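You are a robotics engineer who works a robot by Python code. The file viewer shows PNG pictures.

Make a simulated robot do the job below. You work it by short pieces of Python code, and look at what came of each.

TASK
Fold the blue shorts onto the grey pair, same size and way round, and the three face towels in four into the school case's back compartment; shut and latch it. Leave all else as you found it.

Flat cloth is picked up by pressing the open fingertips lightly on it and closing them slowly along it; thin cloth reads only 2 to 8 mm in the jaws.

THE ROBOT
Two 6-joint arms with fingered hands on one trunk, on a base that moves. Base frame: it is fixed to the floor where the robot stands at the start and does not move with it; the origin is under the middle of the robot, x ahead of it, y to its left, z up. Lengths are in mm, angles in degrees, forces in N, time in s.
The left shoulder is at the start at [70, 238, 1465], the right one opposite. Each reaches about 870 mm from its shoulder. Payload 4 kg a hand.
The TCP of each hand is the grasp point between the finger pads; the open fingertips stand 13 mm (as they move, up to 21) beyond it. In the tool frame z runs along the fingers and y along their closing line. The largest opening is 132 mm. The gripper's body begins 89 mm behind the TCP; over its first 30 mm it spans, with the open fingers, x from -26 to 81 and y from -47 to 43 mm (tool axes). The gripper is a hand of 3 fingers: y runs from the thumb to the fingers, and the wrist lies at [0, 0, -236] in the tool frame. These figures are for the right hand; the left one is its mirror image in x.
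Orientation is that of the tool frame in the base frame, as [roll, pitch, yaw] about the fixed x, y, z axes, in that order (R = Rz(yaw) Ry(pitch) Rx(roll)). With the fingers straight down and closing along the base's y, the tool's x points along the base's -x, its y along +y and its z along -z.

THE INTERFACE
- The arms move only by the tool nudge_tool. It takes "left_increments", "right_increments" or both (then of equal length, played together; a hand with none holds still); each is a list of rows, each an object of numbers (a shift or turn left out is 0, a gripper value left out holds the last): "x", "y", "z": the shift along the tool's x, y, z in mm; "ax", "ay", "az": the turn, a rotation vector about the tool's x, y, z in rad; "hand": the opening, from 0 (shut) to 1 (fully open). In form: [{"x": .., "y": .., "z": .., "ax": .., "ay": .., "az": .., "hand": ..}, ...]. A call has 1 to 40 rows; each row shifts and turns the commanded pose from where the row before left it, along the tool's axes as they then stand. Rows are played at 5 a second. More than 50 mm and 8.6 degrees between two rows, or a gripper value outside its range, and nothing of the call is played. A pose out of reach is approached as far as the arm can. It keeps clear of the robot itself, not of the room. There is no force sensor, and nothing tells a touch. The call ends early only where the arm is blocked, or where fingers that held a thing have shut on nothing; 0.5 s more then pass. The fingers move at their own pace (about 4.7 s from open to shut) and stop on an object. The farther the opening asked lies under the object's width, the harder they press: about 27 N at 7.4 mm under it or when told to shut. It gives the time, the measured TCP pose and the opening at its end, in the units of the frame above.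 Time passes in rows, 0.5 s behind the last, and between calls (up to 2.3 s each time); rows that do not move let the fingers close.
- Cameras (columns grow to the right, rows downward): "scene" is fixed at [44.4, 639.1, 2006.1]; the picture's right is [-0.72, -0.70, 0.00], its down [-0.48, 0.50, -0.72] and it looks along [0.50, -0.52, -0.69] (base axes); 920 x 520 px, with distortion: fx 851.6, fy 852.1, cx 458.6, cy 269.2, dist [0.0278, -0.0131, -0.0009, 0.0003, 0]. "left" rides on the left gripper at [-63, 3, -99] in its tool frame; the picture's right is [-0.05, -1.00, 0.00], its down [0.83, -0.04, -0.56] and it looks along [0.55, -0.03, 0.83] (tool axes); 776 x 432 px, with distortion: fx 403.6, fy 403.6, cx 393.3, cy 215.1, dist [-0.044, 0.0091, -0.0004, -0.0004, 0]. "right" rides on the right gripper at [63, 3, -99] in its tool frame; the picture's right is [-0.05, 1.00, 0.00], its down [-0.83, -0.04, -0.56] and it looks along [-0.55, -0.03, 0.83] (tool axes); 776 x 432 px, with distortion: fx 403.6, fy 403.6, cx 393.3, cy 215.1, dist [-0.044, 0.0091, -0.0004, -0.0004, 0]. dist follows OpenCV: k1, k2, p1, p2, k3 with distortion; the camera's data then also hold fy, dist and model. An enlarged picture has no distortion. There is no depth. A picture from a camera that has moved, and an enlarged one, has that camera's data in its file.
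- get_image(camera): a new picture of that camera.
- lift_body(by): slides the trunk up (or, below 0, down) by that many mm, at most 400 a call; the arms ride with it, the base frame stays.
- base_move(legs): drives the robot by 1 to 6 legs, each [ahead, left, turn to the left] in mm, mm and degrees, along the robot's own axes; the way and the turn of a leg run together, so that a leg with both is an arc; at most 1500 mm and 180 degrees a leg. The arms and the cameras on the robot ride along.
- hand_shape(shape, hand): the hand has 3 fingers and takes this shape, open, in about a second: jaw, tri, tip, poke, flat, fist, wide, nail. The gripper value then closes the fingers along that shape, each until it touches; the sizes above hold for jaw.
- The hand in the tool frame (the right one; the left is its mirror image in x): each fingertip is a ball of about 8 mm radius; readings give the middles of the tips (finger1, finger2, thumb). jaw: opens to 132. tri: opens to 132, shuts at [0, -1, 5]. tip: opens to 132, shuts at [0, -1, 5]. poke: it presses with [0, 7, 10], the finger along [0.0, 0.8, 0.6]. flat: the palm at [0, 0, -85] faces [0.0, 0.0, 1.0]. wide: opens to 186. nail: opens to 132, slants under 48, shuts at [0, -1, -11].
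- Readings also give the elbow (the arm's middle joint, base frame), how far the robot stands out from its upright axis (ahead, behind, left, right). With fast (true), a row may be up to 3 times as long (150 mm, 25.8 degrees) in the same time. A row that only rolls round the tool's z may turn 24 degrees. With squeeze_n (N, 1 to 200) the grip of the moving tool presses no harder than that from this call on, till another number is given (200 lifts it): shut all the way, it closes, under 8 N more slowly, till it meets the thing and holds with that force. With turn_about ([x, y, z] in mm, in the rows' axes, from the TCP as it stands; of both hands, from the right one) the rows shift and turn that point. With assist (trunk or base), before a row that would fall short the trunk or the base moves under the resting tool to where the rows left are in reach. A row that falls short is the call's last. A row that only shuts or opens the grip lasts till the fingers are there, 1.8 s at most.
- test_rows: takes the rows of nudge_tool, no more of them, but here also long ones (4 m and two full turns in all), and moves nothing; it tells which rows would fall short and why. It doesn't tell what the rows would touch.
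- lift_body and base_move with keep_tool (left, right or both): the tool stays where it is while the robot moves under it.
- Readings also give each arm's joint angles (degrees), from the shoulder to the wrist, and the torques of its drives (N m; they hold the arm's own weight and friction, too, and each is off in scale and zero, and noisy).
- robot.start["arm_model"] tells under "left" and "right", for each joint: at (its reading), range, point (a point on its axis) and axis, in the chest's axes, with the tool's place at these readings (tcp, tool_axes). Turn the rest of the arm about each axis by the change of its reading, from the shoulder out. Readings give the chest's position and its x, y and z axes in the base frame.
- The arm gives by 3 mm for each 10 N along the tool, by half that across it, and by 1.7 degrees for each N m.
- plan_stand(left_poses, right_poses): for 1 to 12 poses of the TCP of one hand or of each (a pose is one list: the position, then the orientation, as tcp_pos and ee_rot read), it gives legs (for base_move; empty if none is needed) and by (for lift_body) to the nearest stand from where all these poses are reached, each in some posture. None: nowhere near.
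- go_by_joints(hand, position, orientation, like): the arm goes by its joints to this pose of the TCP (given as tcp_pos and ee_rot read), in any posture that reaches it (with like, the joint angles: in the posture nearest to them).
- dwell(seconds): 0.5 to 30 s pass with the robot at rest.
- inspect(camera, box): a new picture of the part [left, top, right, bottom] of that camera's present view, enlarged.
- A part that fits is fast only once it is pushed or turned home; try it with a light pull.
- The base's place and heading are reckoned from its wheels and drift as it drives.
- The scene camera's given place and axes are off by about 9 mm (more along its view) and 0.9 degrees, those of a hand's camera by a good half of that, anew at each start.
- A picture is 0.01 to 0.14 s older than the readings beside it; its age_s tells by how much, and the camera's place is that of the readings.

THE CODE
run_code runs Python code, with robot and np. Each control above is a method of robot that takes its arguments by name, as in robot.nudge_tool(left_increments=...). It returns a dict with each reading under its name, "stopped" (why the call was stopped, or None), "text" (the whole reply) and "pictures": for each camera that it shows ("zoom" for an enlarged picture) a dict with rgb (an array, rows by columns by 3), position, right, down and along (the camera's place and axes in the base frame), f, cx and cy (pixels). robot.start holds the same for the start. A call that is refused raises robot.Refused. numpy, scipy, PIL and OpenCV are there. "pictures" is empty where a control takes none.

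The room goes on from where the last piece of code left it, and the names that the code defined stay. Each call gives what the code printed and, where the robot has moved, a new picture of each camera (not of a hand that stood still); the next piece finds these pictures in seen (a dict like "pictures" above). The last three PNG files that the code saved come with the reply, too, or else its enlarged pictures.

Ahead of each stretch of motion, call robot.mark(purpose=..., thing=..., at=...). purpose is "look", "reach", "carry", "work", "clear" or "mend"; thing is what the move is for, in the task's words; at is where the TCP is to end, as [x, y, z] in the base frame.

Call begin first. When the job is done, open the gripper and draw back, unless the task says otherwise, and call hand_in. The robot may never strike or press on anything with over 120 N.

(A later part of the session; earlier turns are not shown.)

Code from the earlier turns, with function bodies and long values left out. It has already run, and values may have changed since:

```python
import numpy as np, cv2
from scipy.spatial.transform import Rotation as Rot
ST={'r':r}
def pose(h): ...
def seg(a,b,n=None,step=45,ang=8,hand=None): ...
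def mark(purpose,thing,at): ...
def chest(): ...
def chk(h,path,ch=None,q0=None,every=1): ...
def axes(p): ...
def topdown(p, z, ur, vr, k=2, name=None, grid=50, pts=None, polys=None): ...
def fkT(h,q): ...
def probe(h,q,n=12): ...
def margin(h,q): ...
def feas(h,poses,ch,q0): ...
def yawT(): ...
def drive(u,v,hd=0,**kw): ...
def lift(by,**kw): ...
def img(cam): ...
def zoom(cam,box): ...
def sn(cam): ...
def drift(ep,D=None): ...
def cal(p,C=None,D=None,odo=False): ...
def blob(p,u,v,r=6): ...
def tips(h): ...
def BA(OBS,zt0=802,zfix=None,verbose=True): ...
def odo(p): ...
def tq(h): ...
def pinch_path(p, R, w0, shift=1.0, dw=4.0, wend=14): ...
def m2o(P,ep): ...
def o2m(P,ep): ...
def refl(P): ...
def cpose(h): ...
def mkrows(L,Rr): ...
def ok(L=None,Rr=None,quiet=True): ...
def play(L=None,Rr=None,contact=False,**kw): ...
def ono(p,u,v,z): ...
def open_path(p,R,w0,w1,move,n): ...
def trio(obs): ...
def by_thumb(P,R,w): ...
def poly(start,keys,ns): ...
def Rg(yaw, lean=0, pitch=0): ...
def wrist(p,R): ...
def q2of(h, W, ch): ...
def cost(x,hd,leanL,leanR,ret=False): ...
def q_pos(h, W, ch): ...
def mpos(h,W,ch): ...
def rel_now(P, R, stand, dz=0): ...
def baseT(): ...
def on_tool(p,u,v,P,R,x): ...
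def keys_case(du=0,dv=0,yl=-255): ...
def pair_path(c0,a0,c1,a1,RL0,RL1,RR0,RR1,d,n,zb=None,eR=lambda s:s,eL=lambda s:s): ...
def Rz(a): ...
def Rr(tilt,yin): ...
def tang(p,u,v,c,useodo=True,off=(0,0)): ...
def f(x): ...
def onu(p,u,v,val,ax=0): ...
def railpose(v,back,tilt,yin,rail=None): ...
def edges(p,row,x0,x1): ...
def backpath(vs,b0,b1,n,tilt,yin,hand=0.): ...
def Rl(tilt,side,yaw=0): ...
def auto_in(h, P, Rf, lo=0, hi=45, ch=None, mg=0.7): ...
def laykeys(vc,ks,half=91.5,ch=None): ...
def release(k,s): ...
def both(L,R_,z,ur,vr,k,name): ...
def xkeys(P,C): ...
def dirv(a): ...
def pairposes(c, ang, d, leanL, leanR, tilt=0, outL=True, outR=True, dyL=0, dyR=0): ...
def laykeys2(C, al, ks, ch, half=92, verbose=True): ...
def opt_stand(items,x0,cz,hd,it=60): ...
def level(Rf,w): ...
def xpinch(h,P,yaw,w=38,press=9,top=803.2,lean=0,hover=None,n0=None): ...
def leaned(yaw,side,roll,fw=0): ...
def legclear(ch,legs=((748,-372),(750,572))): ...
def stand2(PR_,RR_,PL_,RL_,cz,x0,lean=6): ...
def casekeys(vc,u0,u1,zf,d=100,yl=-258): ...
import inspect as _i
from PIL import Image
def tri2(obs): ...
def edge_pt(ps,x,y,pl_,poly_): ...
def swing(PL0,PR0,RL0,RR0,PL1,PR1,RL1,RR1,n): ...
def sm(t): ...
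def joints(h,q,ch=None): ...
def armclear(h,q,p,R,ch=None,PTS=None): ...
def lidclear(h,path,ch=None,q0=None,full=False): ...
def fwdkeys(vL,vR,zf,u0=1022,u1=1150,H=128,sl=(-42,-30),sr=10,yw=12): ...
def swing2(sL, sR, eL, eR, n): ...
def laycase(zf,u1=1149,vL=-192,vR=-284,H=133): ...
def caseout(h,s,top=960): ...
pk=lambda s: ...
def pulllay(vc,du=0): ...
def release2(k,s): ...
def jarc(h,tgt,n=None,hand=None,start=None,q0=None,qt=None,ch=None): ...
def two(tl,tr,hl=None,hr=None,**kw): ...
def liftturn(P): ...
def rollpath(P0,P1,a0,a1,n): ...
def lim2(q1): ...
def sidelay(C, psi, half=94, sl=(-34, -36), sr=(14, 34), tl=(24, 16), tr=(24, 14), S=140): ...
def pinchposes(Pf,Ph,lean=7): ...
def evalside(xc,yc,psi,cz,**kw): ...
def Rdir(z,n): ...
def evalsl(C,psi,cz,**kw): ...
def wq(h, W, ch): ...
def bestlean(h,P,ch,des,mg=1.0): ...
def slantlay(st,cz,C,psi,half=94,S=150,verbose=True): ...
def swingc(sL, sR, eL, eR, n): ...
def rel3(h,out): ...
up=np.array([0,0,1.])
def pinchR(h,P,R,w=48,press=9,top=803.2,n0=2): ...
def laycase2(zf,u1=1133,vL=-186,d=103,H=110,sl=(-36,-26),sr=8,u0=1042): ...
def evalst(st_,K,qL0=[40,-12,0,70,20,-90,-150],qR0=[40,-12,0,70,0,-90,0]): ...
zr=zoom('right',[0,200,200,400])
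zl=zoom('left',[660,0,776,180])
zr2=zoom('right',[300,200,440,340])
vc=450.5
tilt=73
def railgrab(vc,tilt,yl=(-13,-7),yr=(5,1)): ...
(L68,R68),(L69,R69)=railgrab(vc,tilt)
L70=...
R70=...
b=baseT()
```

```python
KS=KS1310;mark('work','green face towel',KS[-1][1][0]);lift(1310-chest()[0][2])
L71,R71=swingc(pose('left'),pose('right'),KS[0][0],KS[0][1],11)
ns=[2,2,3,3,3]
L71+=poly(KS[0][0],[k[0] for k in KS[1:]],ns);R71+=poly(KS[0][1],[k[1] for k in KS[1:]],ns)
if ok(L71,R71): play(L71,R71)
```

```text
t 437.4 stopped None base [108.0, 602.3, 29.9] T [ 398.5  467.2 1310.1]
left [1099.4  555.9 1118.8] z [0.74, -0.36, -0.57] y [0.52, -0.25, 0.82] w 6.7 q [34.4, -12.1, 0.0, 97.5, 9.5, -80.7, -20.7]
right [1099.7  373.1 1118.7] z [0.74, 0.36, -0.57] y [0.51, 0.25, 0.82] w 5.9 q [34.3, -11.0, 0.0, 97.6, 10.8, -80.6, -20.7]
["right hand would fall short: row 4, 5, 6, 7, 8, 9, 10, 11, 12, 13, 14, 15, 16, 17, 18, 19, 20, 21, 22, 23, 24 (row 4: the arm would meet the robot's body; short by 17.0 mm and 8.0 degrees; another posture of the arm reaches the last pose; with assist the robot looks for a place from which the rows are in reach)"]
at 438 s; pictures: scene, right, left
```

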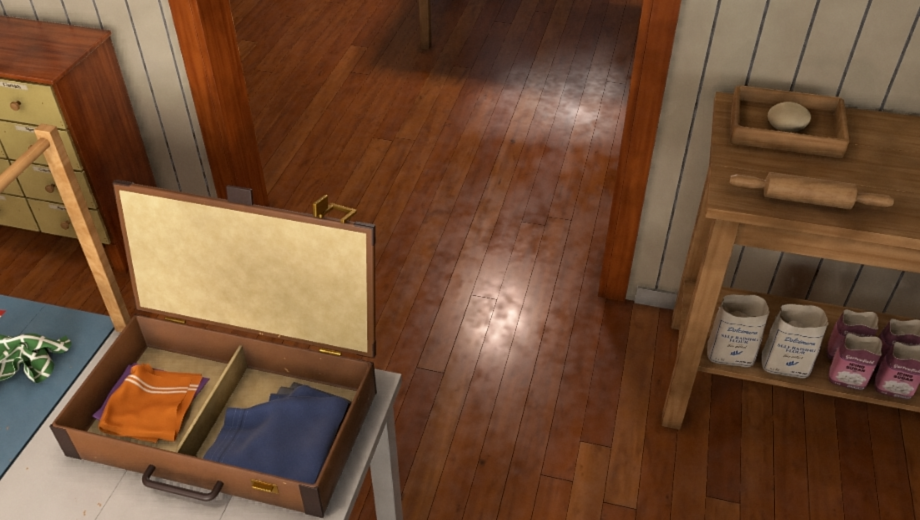

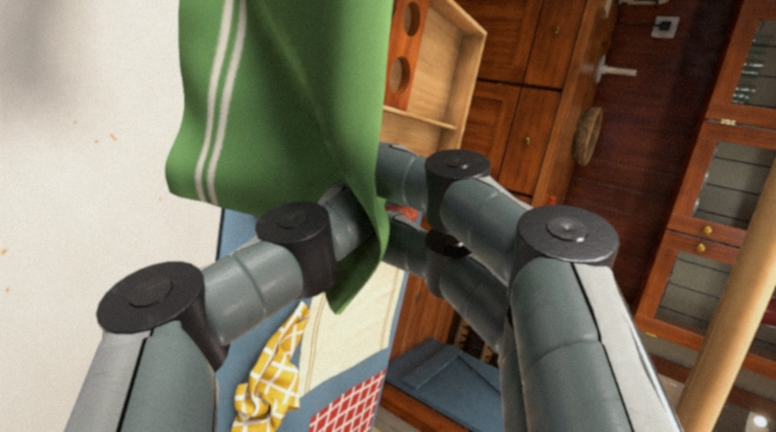

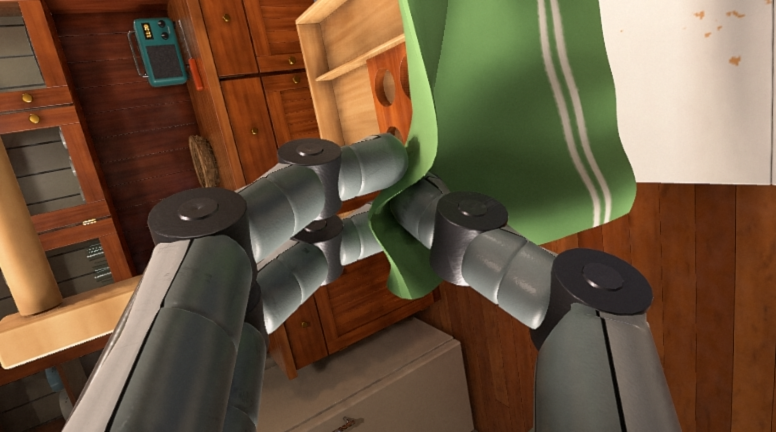

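```python
n=11;R71=jarc('right',KS[0][1],n=n);La,Ra=swingc(pose('left'),pose('right'),KS[0][0],KS[0][1],n)
L71=[(r[0]+(l[0]-ra[0]),l[1]) for r,l,ra in zip(R71,La,Ra)]
chk('left',L71,every=2);chk('right',R71,every=2)
L71+=poly(KS[0][0],[k[0] for k in KS[1:]],ns);R71+=poly(KS[0][1],[k[1] for k in KS[1:]],ns)
if ok(L71,R71): play(L71,R71)
```

```text
0 [1105.8  550.7 1110.5] [ 35.7 -11.7  93.6  10.4 -79.4 -21.8] err 0.0
2 [1122.9  531.6 1087.4] [ 39.1 -11.9  84.3  12.1 -77.4 -25.5] err 0.0
4 [1139.7  500.2 1062. ] [ 44.4 -13.1  71.6  13.1 -74.8 -29.9] err 0.0
6 [1150.3  460.4 1040.8] [ 51.2 -15.2  56.7  13.4 -71.5 -33.7] err 0.0
8 [1153.5  421.  1026.9] [ 59.3 -17.2  40.1  14.2 -67.  -36.5] err 0.0
10 [1152.1  392.7 1020. ] [ 69.5 -18.5  20.4  16.9 -60.  -39.1] err 0.0
0 [1096.9  368.1 1110.4] [ 34.6 -10.9  96.5   9.2 -81.7 -17. ] err 0.0
2 [1087.   352.3 1087.3] [ 34.7 -11.2  95.8   3.9 -86.6  -5.9] err 0.0
4 [1070.7  330.8 1062. ] [ 34.8 -11.6  95.   -2.8 -92.8   8.2] err 0.0
6 [1049.7  307.7 1040.8] [ 34.9 -12.1  94.1  -9.8 -99.3  22.8] err 0.0
8 [1028.   287.8 1026.9] [  35.   -12.5   93.3  -15.9 -105.    35.6] err 0.0
10 [1011.8  275.1 1020. ] [  35.1  -12.7   92.8  -20.1 -108.8   44.4] err 0.0
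Traceback (most recent call last):
  File "code203", line 6, in <module>
    if ok(L71,R71): play(L71,R71)
                    ~~~~^^^^^^^^^
  File "code25", line 17, in play
    r=upd(robot.nudge_tool(**mkrows(L,Rr),**kw))
          ~~~~~~~~~~~~~~~~^^^^^^^^^^^^^^^^^^^^^
Refused: row 5 steps farther than a row can; nothing moved
at 439 s; pictures: scene
```

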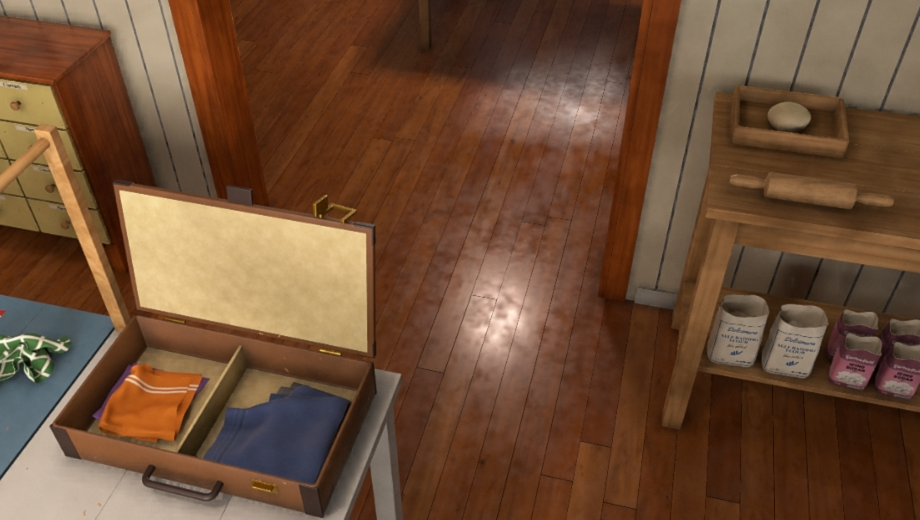

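```python
def rowsok(L,Rr):
    for k,rs in mkrows(L,Rr).items():
        for i,r in enumerate(rs):
            if np.linalg.norm([r.get(c,0) for c in('x','y','z')])>50 or np.degrees(np.linalg.norm([r.get(c,0) for c in('ax','ay','az')]))>8.6: print(k,i,'too long');return False
    return True
n=13;R71=jarc('right',KS[0][1],n=n);La,Ra=swingc(pose('left'),pose('right'),KS[0][0],KS[0][1],n)
L71=[(r[0]+(l[0]-ra[0]),l[1]) for r,l,ra in zip(R71,La,Ra)]
L71+=poly(KS[0][0],[k[0] for k in KS[1:]],ns);R71+=poly(KS[0][1],[k[1] for k in KS[1:]],ns)
if rowsok(L71,R71) and ok(L71,R71): play(L71,R71)
```

```text
t 444.8 stopped None base [108.0, 602.3, 29.9] T [ 397.9  467.2 1310. ]
left [1055.4  507.7  826.8] z [0.2, -0.48, -0.85] y [0.55, -0.66, 0.51] w 6.7 q [41.1, -8.4, 0.0, 42.8, 22.7, -70.1, -53.1]
right [914.  388.3 827.7] z [0.26, 0.48, -0.84] y [0.62, -0.75, -0.23] w 5.3 q [7.3, -8.1, 0.0, 93.3, 20.5, -84.3, 54.5]
at 445 s; pictures: scene, right, left
```

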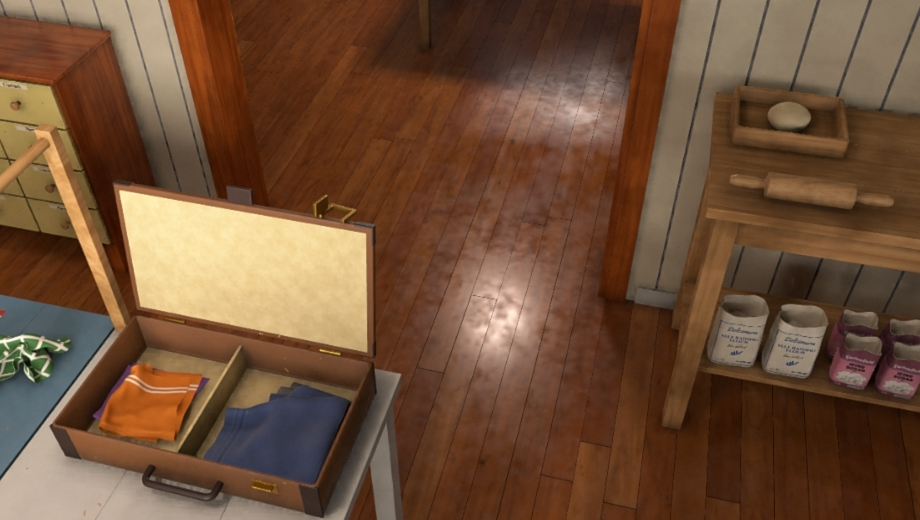

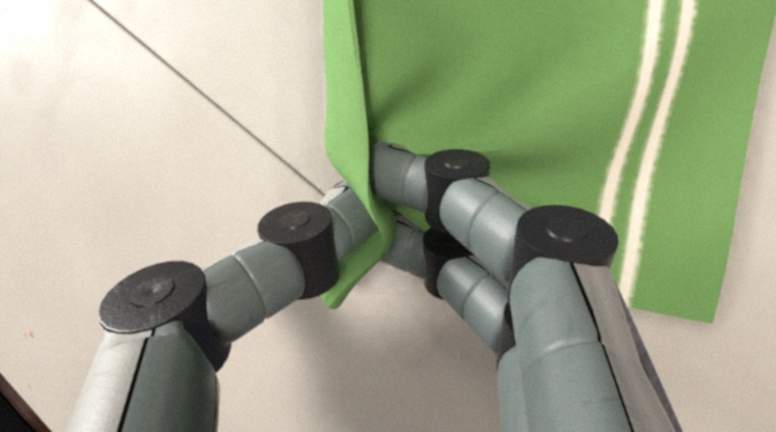

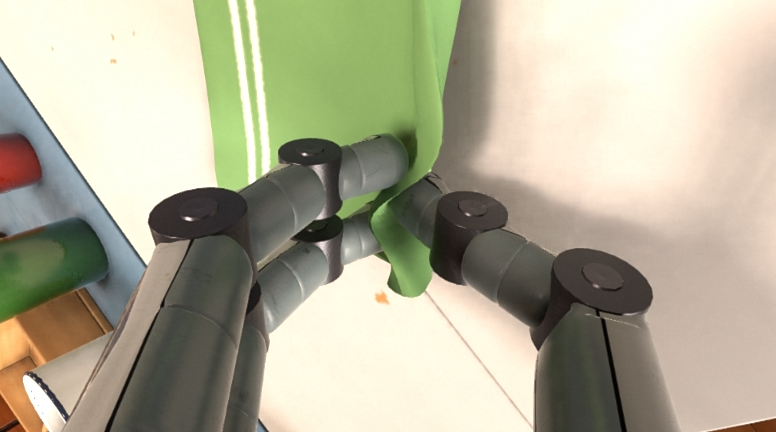

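```python
dS=Rz(-50+baseT()[2])@np.array([-1.,0,0]);eS=Rz(-50+baseT()[2])@np.array([0,1.,0])
L72=rel3('left',eS*10);p,R=pose('right')
R72=poly((p,R),[(p+up*7,R,30/132),(p+dS*4+up*38-eS*8,R,40/132),(p+up*105+[8,-30,0],R,44/132)],[4,3,2])
if ok(L72,R72):
    mark('clear','green face towel',R72[-1][0]);play(L72,R72)
    pl=img('left');pr=img('right')
    A_=topdown(odo(pl),803,(830,1200),(230,600),k=2,name='/tmp/z2.png');B_=topdown(odo(pr),803,(830,1200),(230,600),k=2,name='/tmp/z3.png')
```

```text
t 447.1 stopped None base [108.0, 602.3, 29.9] T [ 398.4  466.8 1310. ]
left [1041.1  541.2  931.7] z [0.2, -0.48, -0.85] y [0.55, -0.66, 0.5] w 42.6 q [36.7, -6.3, 0.0, 70.0, 22.9, -91.7, -45.8]
right [922.3 358.1 933.2] z [0.26, 0.47, -0.84] y [0.62, -0.75, -0.23] w 42.8 q [13.4, -3.7, 0.0, 105.8, 25.1, -101.0, 62.9]
at 447 s; pictures: scene, right, left, z2.png, z3.png
```

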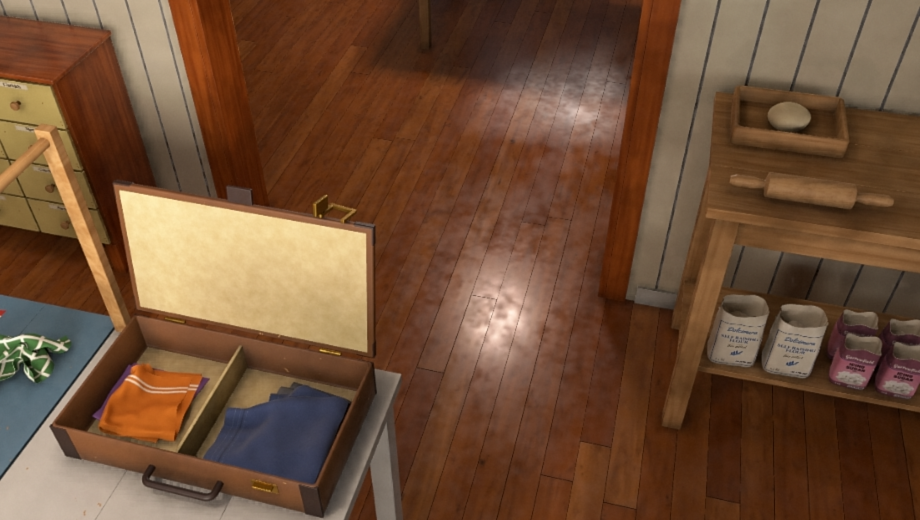

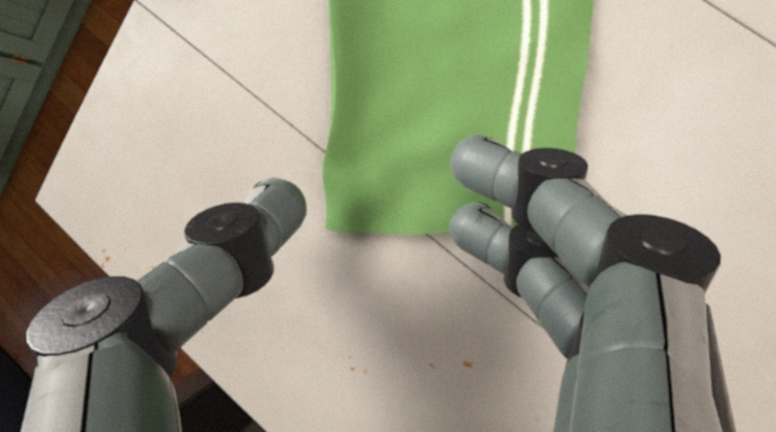

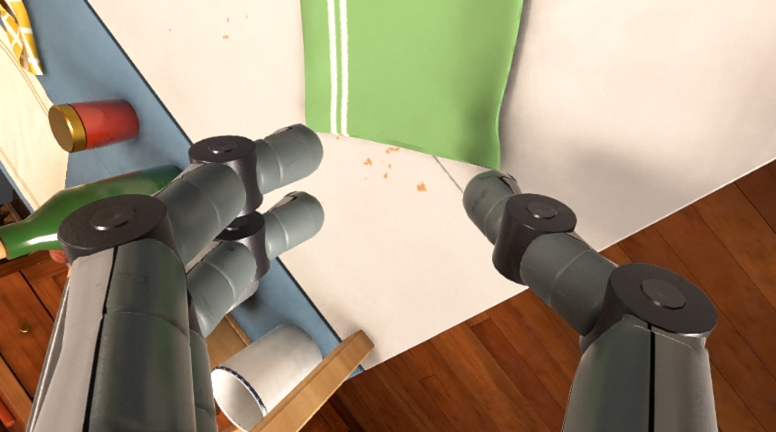

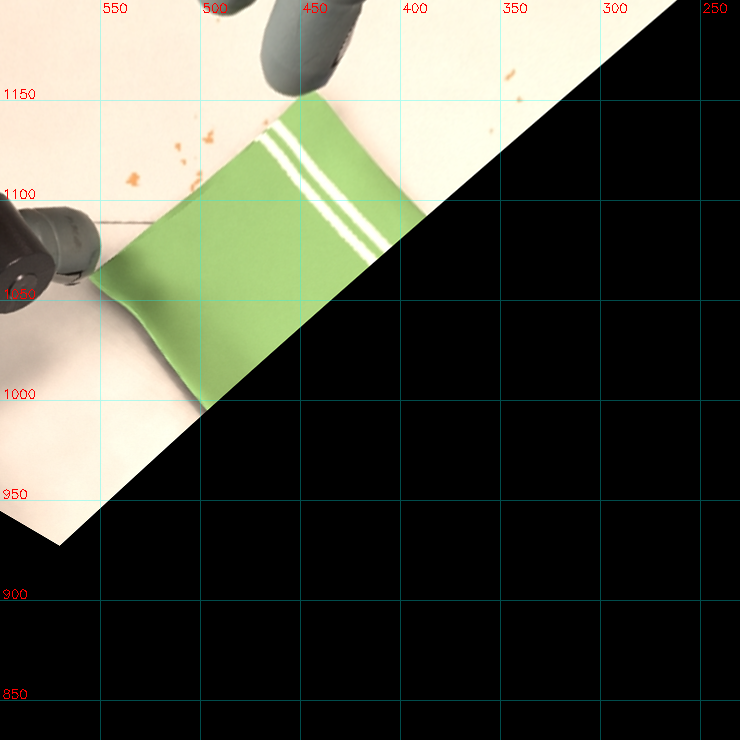

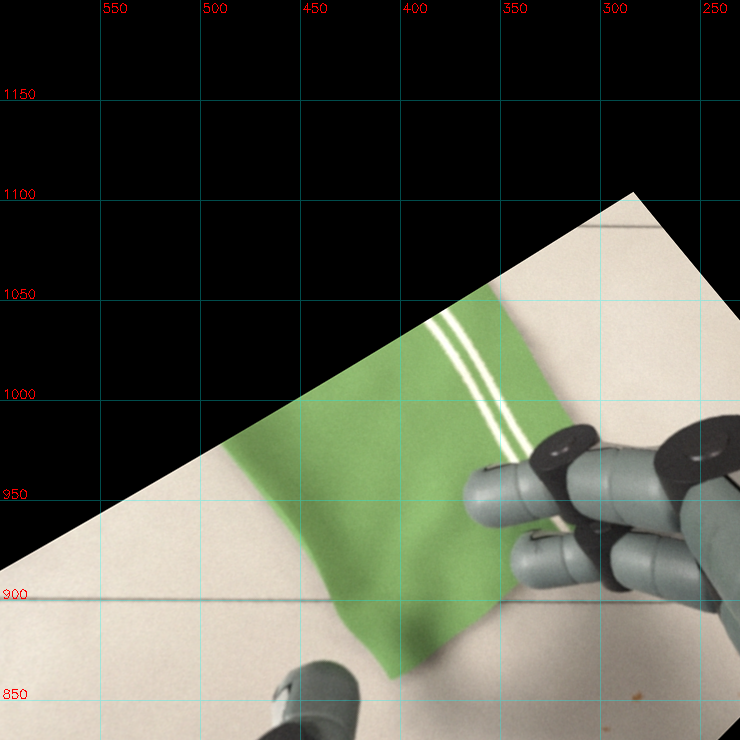

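```python
Pf=np.array([974,462.]);Ph=np.array([1036,379.]);RLp=pinchposes(Pf,Ph,8)[0];RRp=pinchposes(Pf,Ph,5)[1]
cc=(Pf+Ph)/2;h2=25;ST2=list(cc-(Rz(h2)@[639,10,0])[:2])+[h2];print(ST2)
dd=(Pf-Ph)/np.linalg.norm(Pf-Ph)
tl=rel_now(np.r_[Pf+dd*8,885],RLp,ST2,-80);tr=rel_now(np.r_[Ph-dd*10,885],RRp,ST2,-80)
n=max(len(jarc('left',tl,qt=[47,-16,0,62,-5,-107,-158])),len(jarc('right',tr)))
L73=jarc('left',tl,n,54/132,qt=[47,-16,0,62,-5,-107,-158]);R73=jarc('right',tr,n,54/132);print(n,min(p[0][2] for p in L73+R73))
if rowsok(L73,R73) and ok(L73,R73):
    mark('reach','green face towel',np.r_[Ph,815]);play(L73,R73);drive(*ST2);lift(1230-chest()[0][2])
    pl=img('left');pr=img('right')
    topdown(odo(pl),803,(830,1200),(250,600),k=2,name='/tmp/z2.png',pts=[Pf,Ph]);topdown(odo(pr),803,(830,1200),(250,600),k=2,name='/tmp/z3.png',pts=[Pf,Ph])
```

```text
[np.float64(430.0955067009876), np.float64(141.38385287732655), 25]
18 923.5500347842842
t 451.3 stopped None base [108.0, 602.3, 29.9] T [ 399.2  467.3 1310. ]
left [1022.7  535.2  965.5] z [0.03, -0.14, -0.99] y [-0.98, -0.21, 0.0] w 52.6 q [46.7, -16.1, 0.0, 62.7, -3.5, -107.1, -157.7]
right [1047.2  417.2  965.1] z [-0.02, 0.09, -1.0] y [0.98, 0.2, -0.0] w 53.5 q [58.0, -17.0, 0.0, 41.8, -4.0, -100.4, 2.1]
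t 453.6 stopped None base [302.9, 335.9, 54.7] T [ 432.2  143.3 1310. ]
left [970.5 464.2 964.8] z [0.08, -0.12, -0.99] y [-0.81, -0.59, 0.0] w 52.6 q [46.7, -16.1, 0.0, 62.7, -3.7, -107.2, -158.2]
right [1041.9  367.1  964.8] z [-0.05, 0.07, -1.0] y [0.8, 0.6, -0.0] w 53.5 q [58.0, -17.0, 0.0, 41.7, -4.0, -100.4, 1.7]
baseT [429.1 141.8  24.6]
t 455.2 stopped None base [303.2, 335.6, 54.6] T [ 432.7  140.3 1229.3]
left [971.4 462.2 886. ] z [0.08, -0.11, -0.99] y [-0.81, -0.59, 0.0] w 52.6 q [46.8, -16.0, 0.0, 62.7, -3.6, -107.3, -158.2]
right [1042.6  364.6  885.9] z [-0.05, 0.07, -1.0] y [0.8, 0.59, -0.0] w 53.5 q [58.1, -17.0, 0.0, 41.8, -4.0, -100.6, 1.8]
at 455 s; pictures: scene, right, left, z2.png, z3.png
```

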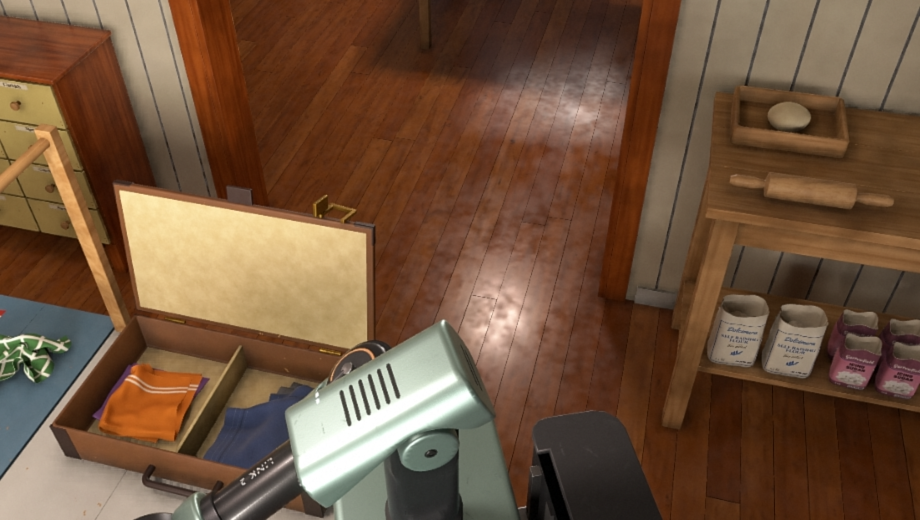

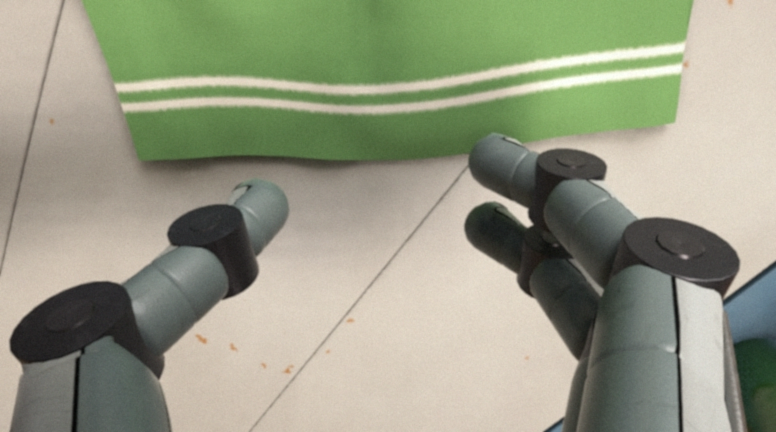

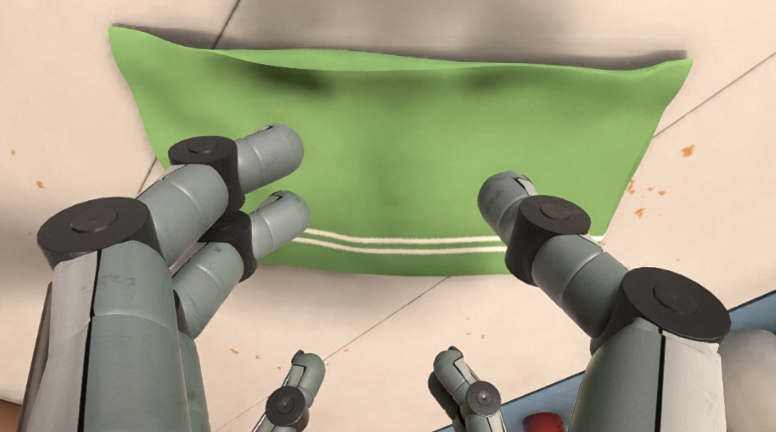

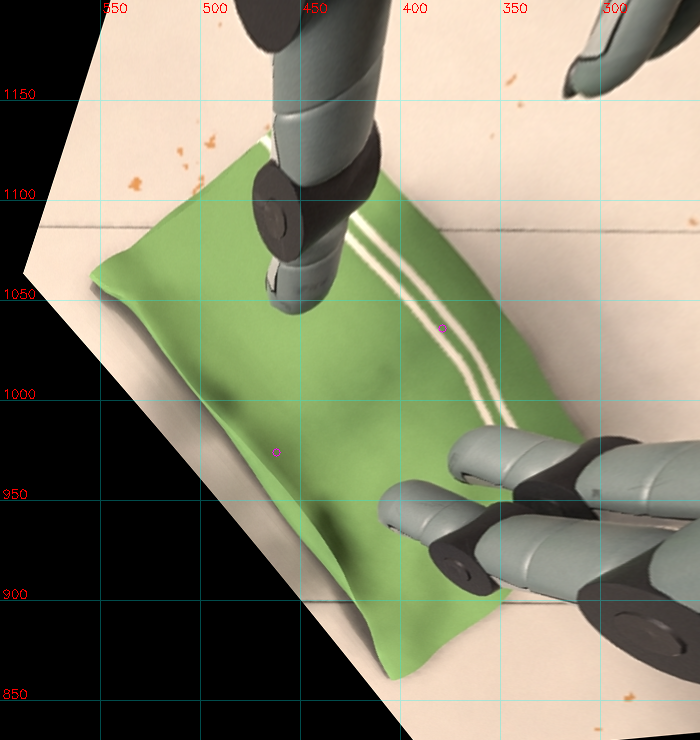

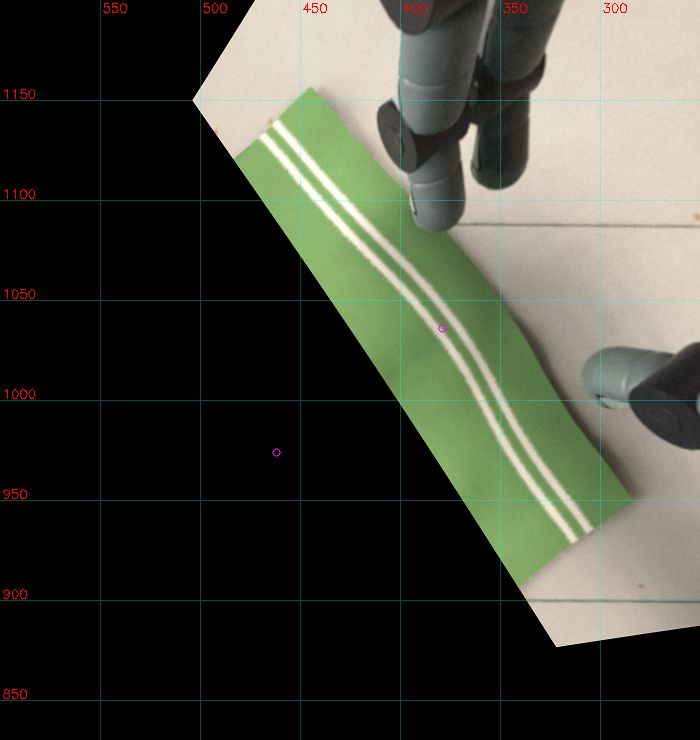

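```python
Pf=np.array([979,456.]);Ph=np.array([1040,379.]);RLp=pinchposes(Pf,Ph,9)[0];RRp=pinchposes(Pf,Ph,6.5)[1]
L74=pinchR('left',Pf,RLp,w=54);R74=pinchR('right',Ph,RRp,w=54)
chk('left',L74[6:7]);chk('right',R74[6:7])
if ok(L74,R74):
    mark('reach','green face towel',R74[-1][0]);play(L74,R74,contact=True);print(ST['r']['left_fingertips'],ST['r']['right_fingertips'])
```

```text
0 [979.  456.  807.7] [  45.4  -15.1   50.5   -2.3  -93.1 -155.9] err 0.0
0 [1040.   379.   807.7] [ 66.9 -16.   10.8   0.3 -77.7   0.8] err 4.9
['right hand would fall short: row 5, 7 (row 5: the arm is stretched; short by 6.0 mm and 0.0 degrees; the last pose is in reach with the trunk moved by -50.0 mm; with assist the robot looks for a place from which the rows are in reach)']
at 455 s; pictures: scene
```

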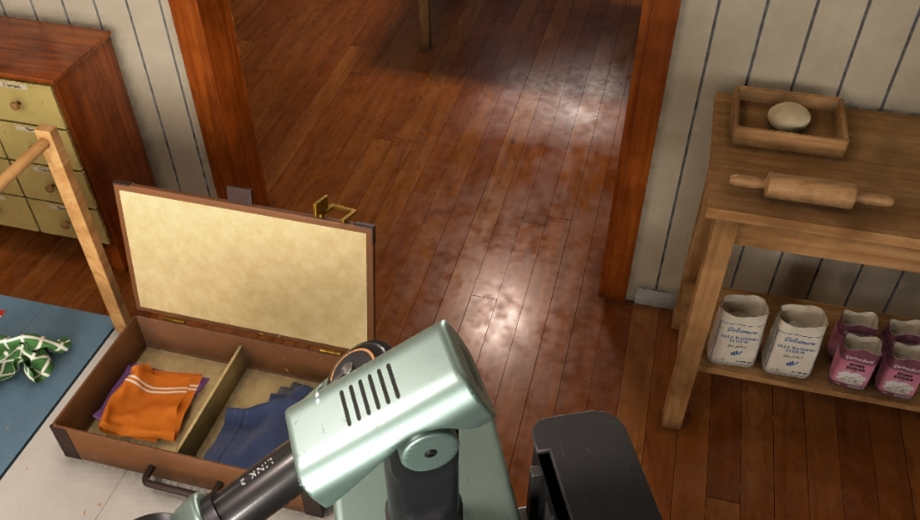

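```python
RRp2=RRp@Rot.from_euler('x',-2.1,degrees=True).as_matrix();print(RRp[:,2]*100,RRp2[:,2]*100)
R74=pinchR('right',Ph,RRp2,w=54);chk('right',R74[6:7])
if ok(L74,R74):
    mark('reach','green face towel',R74[-1][0]);play(L74,R74,contact=True);print(ST['r']['left_fingertips'],ST['r']['right_fingertips'])
```

```text
[ -7.    8.9 -99.4] [ -4.2  11.1 -99.3]
0 [1040.   379.   807.7] [ 61.9 -16.2  20.   -1.1 -80.7   0.6] err 0.0
t 460.4 stopped None base [303.2, 335.6, 54.6] T [ 429.2  138.6 1229.5]
left [978.9 454.8 813.6] z [0.1, -0.12, -0.99] y [-0.79, -0.62, -0.0] w 14.0 q [45.5, -15.3, 0.0, 51.3, -2.5, -94.1, -155.9]
right [1040.9  380.1  813.6] z [-0.03, 0.11, -0.99] y [0.78, 0.62, 0.05] w 16.5 q [60.6, -16.4, 0.0, 23.4, -1.6, -82.4, 0.4]
[[-11.9, 9.0, 1.8], [11.7, 8.1, 3.1], [-0.8, -9.2, 1.6]] [[12.2, 10.0, 2.2], [-12.1, 11.2, 1.5], [0.0, -8.1, 0.7]]
at 460 s; pictures: scene, right, left
```

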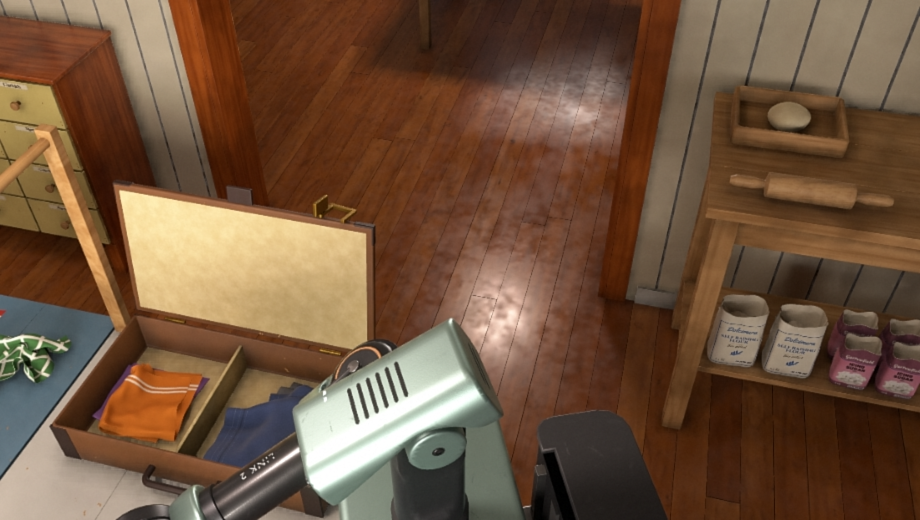

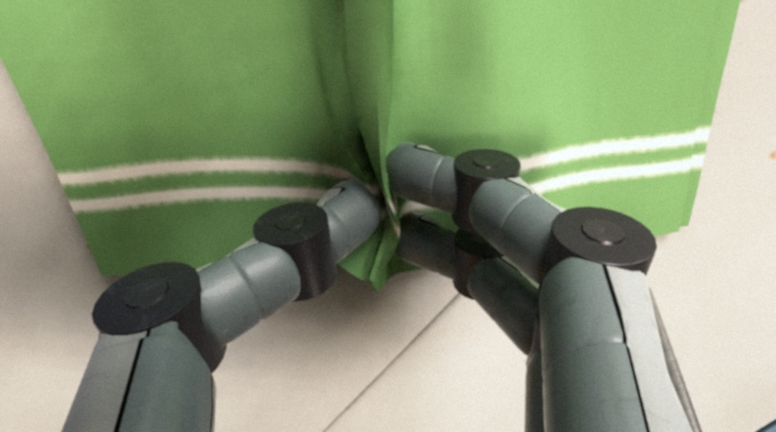

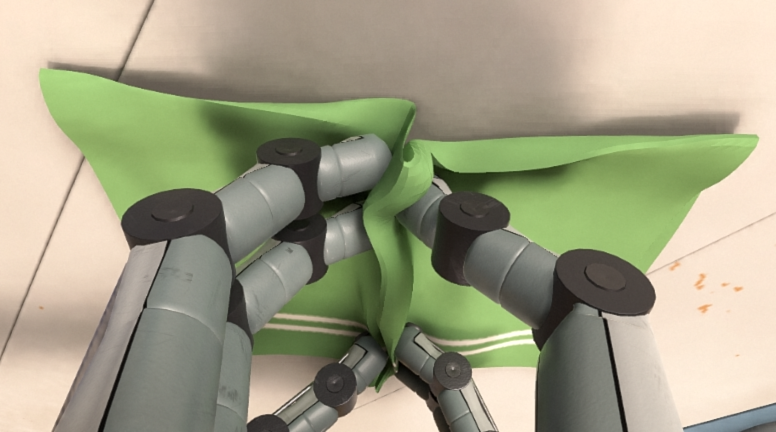

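```python
(pL,RL_),(pR,RR_)=cpose('left'),cpose('right');dd=(pL-pR);dd/=np.linalg.norm(dd)
L75=[(pL+[0,0,3],RL_,0.)]+seg((pL+[0,0,3],RL_),(np.r_[pL[:2],870],RL_),5,hand=0.);R75=[(pR+[0,0,3],RR_,0.)]+seg((pR+[0,0,3],RR_),(np.r_[pR[:2],870]+dd*1,RR_),5,hand=0.)
if ok(L75,R75):
    mark('work','green face towel',R75[-1][0]);play(L75,R75)
    zr=zoom('right',[200,60,580,320]);Image.fromarray(zr['rgb']).save('/tmp/z3.png')
```

```text
t 462.2 stopped None base [303.2, 335.6, 54.6] T [ 433.   140.5 1229.3]
left [978.3 455.2 869.1] z [0.09, -0.13, -0.99] y [-0.79, -0.62, 0.0] w 11.8 q [46.5, -16.3, 0.0, 59.9, -3.1, -103.7, -155.6]
right [1039.5  379.3  869.4] z [-0.04, 0.11, -0.99] y [0.78, 0.62, 0.03] w 11.5 q [57.3, -17.6, 0.0, 40.1, -3.0, -96.2, 0.4]
at 462 s; pictures: scene, right, left, z3.png
```

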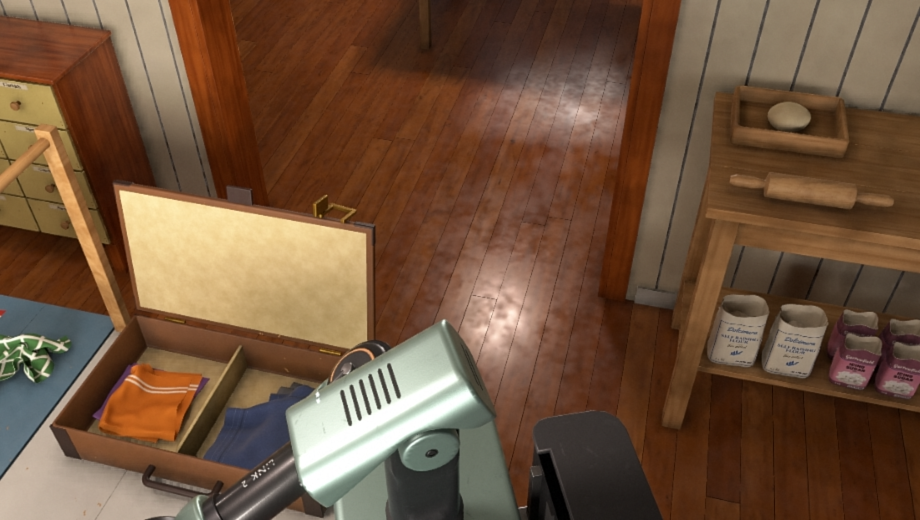

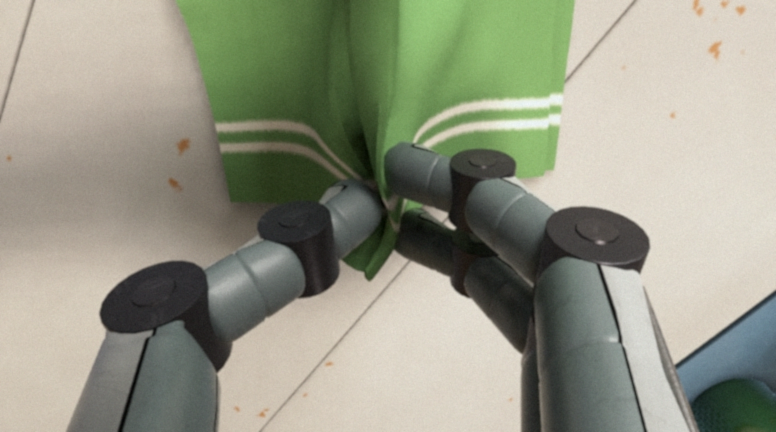

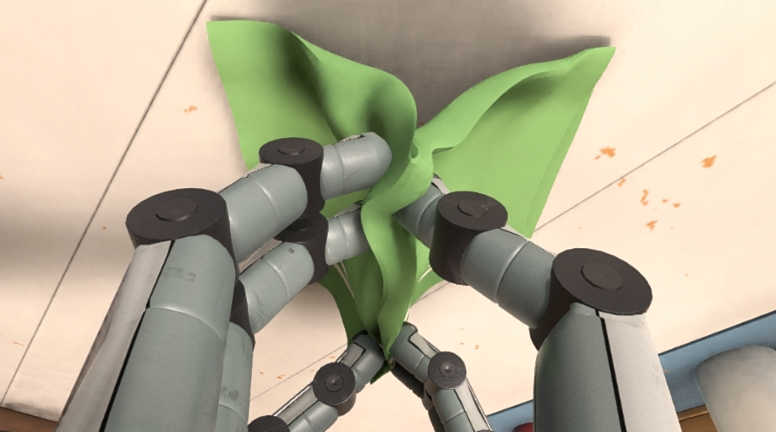

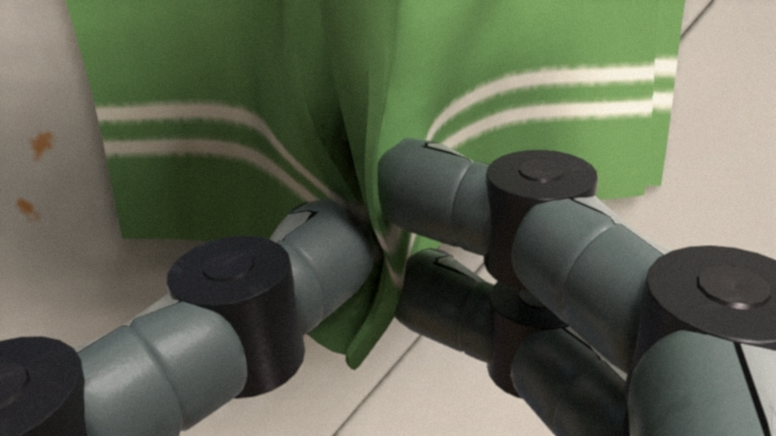

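```python
K=laycase2(836,u1=1130,vL=-188,d=96,H=104,u0=1046)
STC=[400,-144,-5,1310];evalst(STC,K)
mark('carry','green face towel',K[-1][1][0]);lift(1310-chest()[0][2])
tl=rel_now(*K[0][0],STC);tr=rel_now(*K[0][1],STC)
L76,R76=swingc(pose('left'),pose('right'),tl,tr,6)
if rowsok(L76,R76) and ok(L76,R76):
    play(L76,R76);drive(*STC[:3])
    zs=zoom('scene',[20,280,260,480]);Image.fromarray(zs['rgb']).save('/tmp/z1.png')
    pr=img('right');topdown(odo(pr),887,(930,1240),(-420,-160),k=2.2,name='/tmp/z3.png')
```

```text
[400, -144, -5, 1310] 1.8 2.4 (27, 'elbow', 4) 74 [  42.   -12.5   74.9   22.7  -96.9 -151.6] [  44.8  -13.4   38.6    9.5  -52.  -159.6] [  50.4  -14.6   67.1   -2.5 -106.8    3.2] [ 50.1 -11.8  33.2  -1.7 -56.5   2.8]
t 463.8 stopped None base [303.2, 335.6, 54.6] T [ 433.2  140.7 1310.8]
left [978.6 455.6 948.4] z [0.09, -0.13, -0.99] y [-0.79, -0.62, 0.0] w 11.8 q [46.5, -16.3, 0.0, 59.6, -3.1, -103.3, -155.6]
right [1039.1  379.3  948.7] z [-0.04, 0.11, -0.99] y [0.78, 0.62, 0.03] w 9.8 q [57.1, -17.6, 0.0, 40.1, -3.1, -96.1, 0.4]
t 465.7 stopped None base [303.2, 335.6, 54.6] T [ 433.2  140.4 1310.7]
left [1017.1  420.3 1032.1] z [0.45, -0.41, -0.79] y [-0.75, -0.66, -0.09] w 11.2 q [41.6, -12.8, 0.0, 76.6, 22.4, -97.6, -151.2]
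right [1063.6  337.  1031.7] z [0.1, 0.22, -0.97] y [0.85, 0.49, 0.2] w 9.8 q [49.8, -14.8, 0.0, 69.2, -2.6, -107.8, 3.0]
t 468.4 stopped None base [417.4, 69.2, 25.5] T [ 402.3 -148.3 1310.7]
left [1048.8 -190.8 1031.8] z [0.2, -0.58, -0.79] y [-0.97, -0.2, -0.09] w 9.8 q [41.6, -12.9, 0.0, 76.6, 22.2, -97.6, -151.2]
right [1049.1 -285.3 1031.1] z [0.19, 0.14, -0.97] y [0.98, 0.01, 0.2] w 9.2 q [50.0, -14.8, 0.0, 68.8, -2.7, -107.6, 3.0]
baseT [ 398.8 -148.    -4.8]
at 468 s; pictures: scene, right, left, z1.png, z3.png
```

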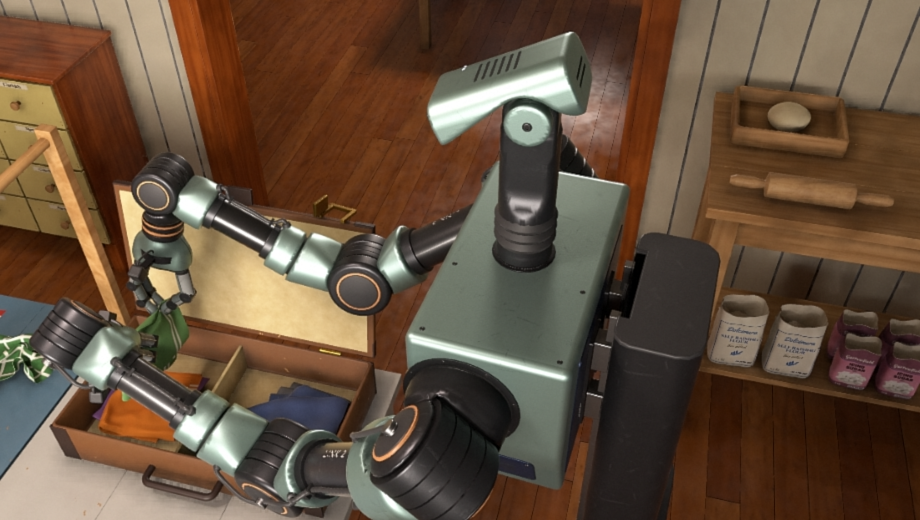

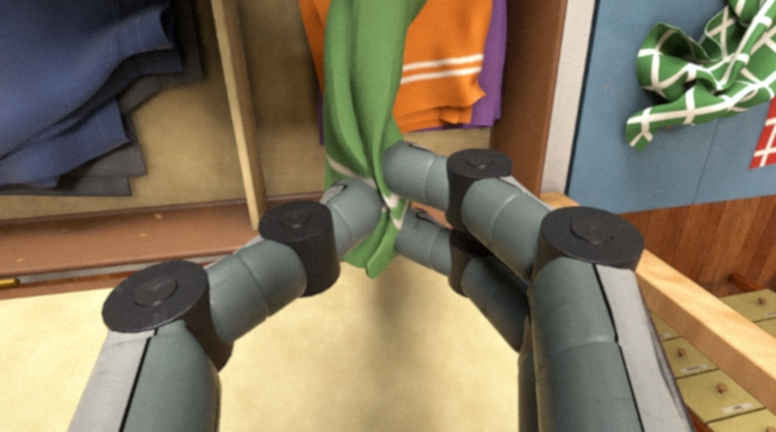

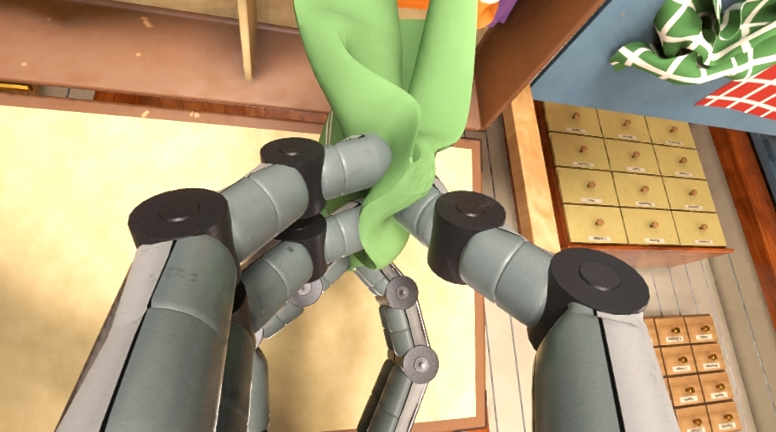

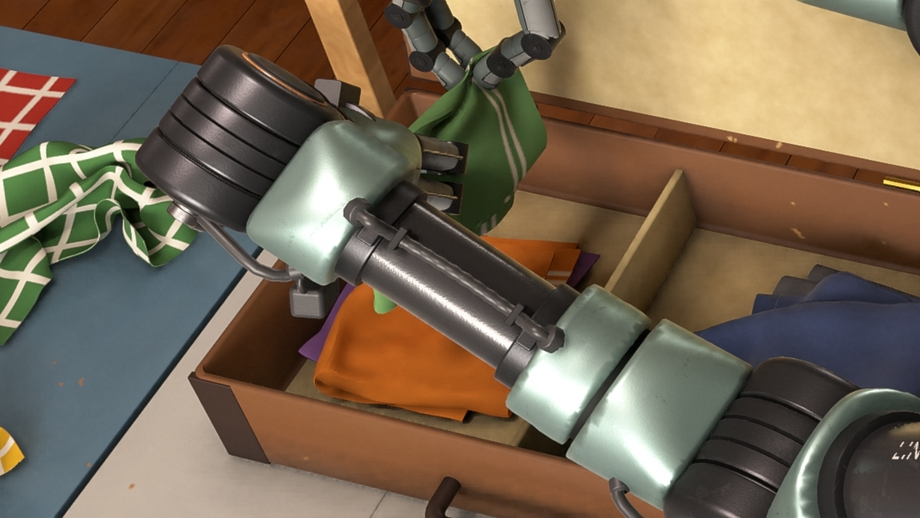

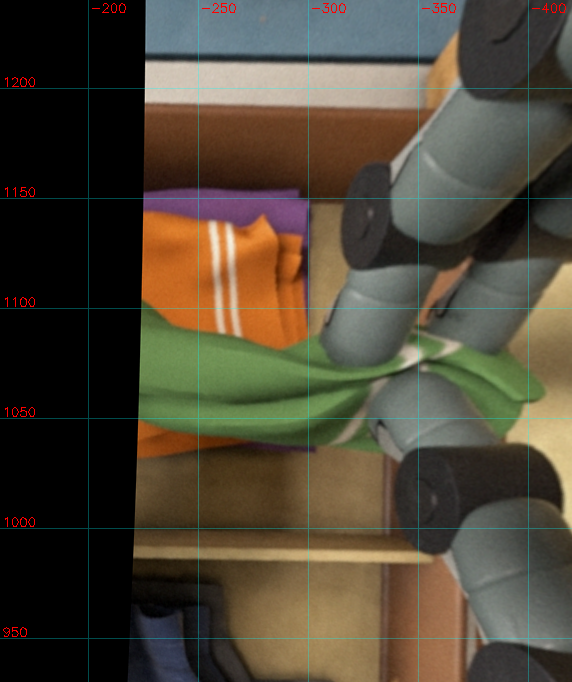

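```python
K=laycase2(836,u1=1123,vL=-193,d=95,H=104,u0=1036)
L77=poly(pose('left'),[k[0] for k in K[1:]],[4,2,3,4]);R77=poly(pose('right'),[k[1] for k in K[1:]],[4,2,3,4])
print(lidclear('right',R77,full=True))
if ok(L77,R77): play(L77,R77)
zs=zoom('scene',[20,290,260,480]);Image.fromarray(zs['rgb']).save('/tmp/z1.png')
```

```text
(24, 'elbow', 12)
t 471.5 stopped None base [417.4, 69.3, 25.5] T [ 402.8 -148.7 1310.8]
left [1124.  -193.3  861.6] z [0.45, -0.39, -0.8] y [-0.89, -0.29, -0.36] w 9.8 q [42.4, -14.1, 0.0, 43.2, 8.4, -54.0, -159.3]
right [1123.6 -288.2  862.1] z [0.45, 0.12, -0.89] y [0.89, -0.03, 0.45] w 9.0 q [46.6, -12.0, 0.0, 40.3, -2.5, -60.1, 2.7]
at 471 s; pictures: scene, right, left, z1.png
```

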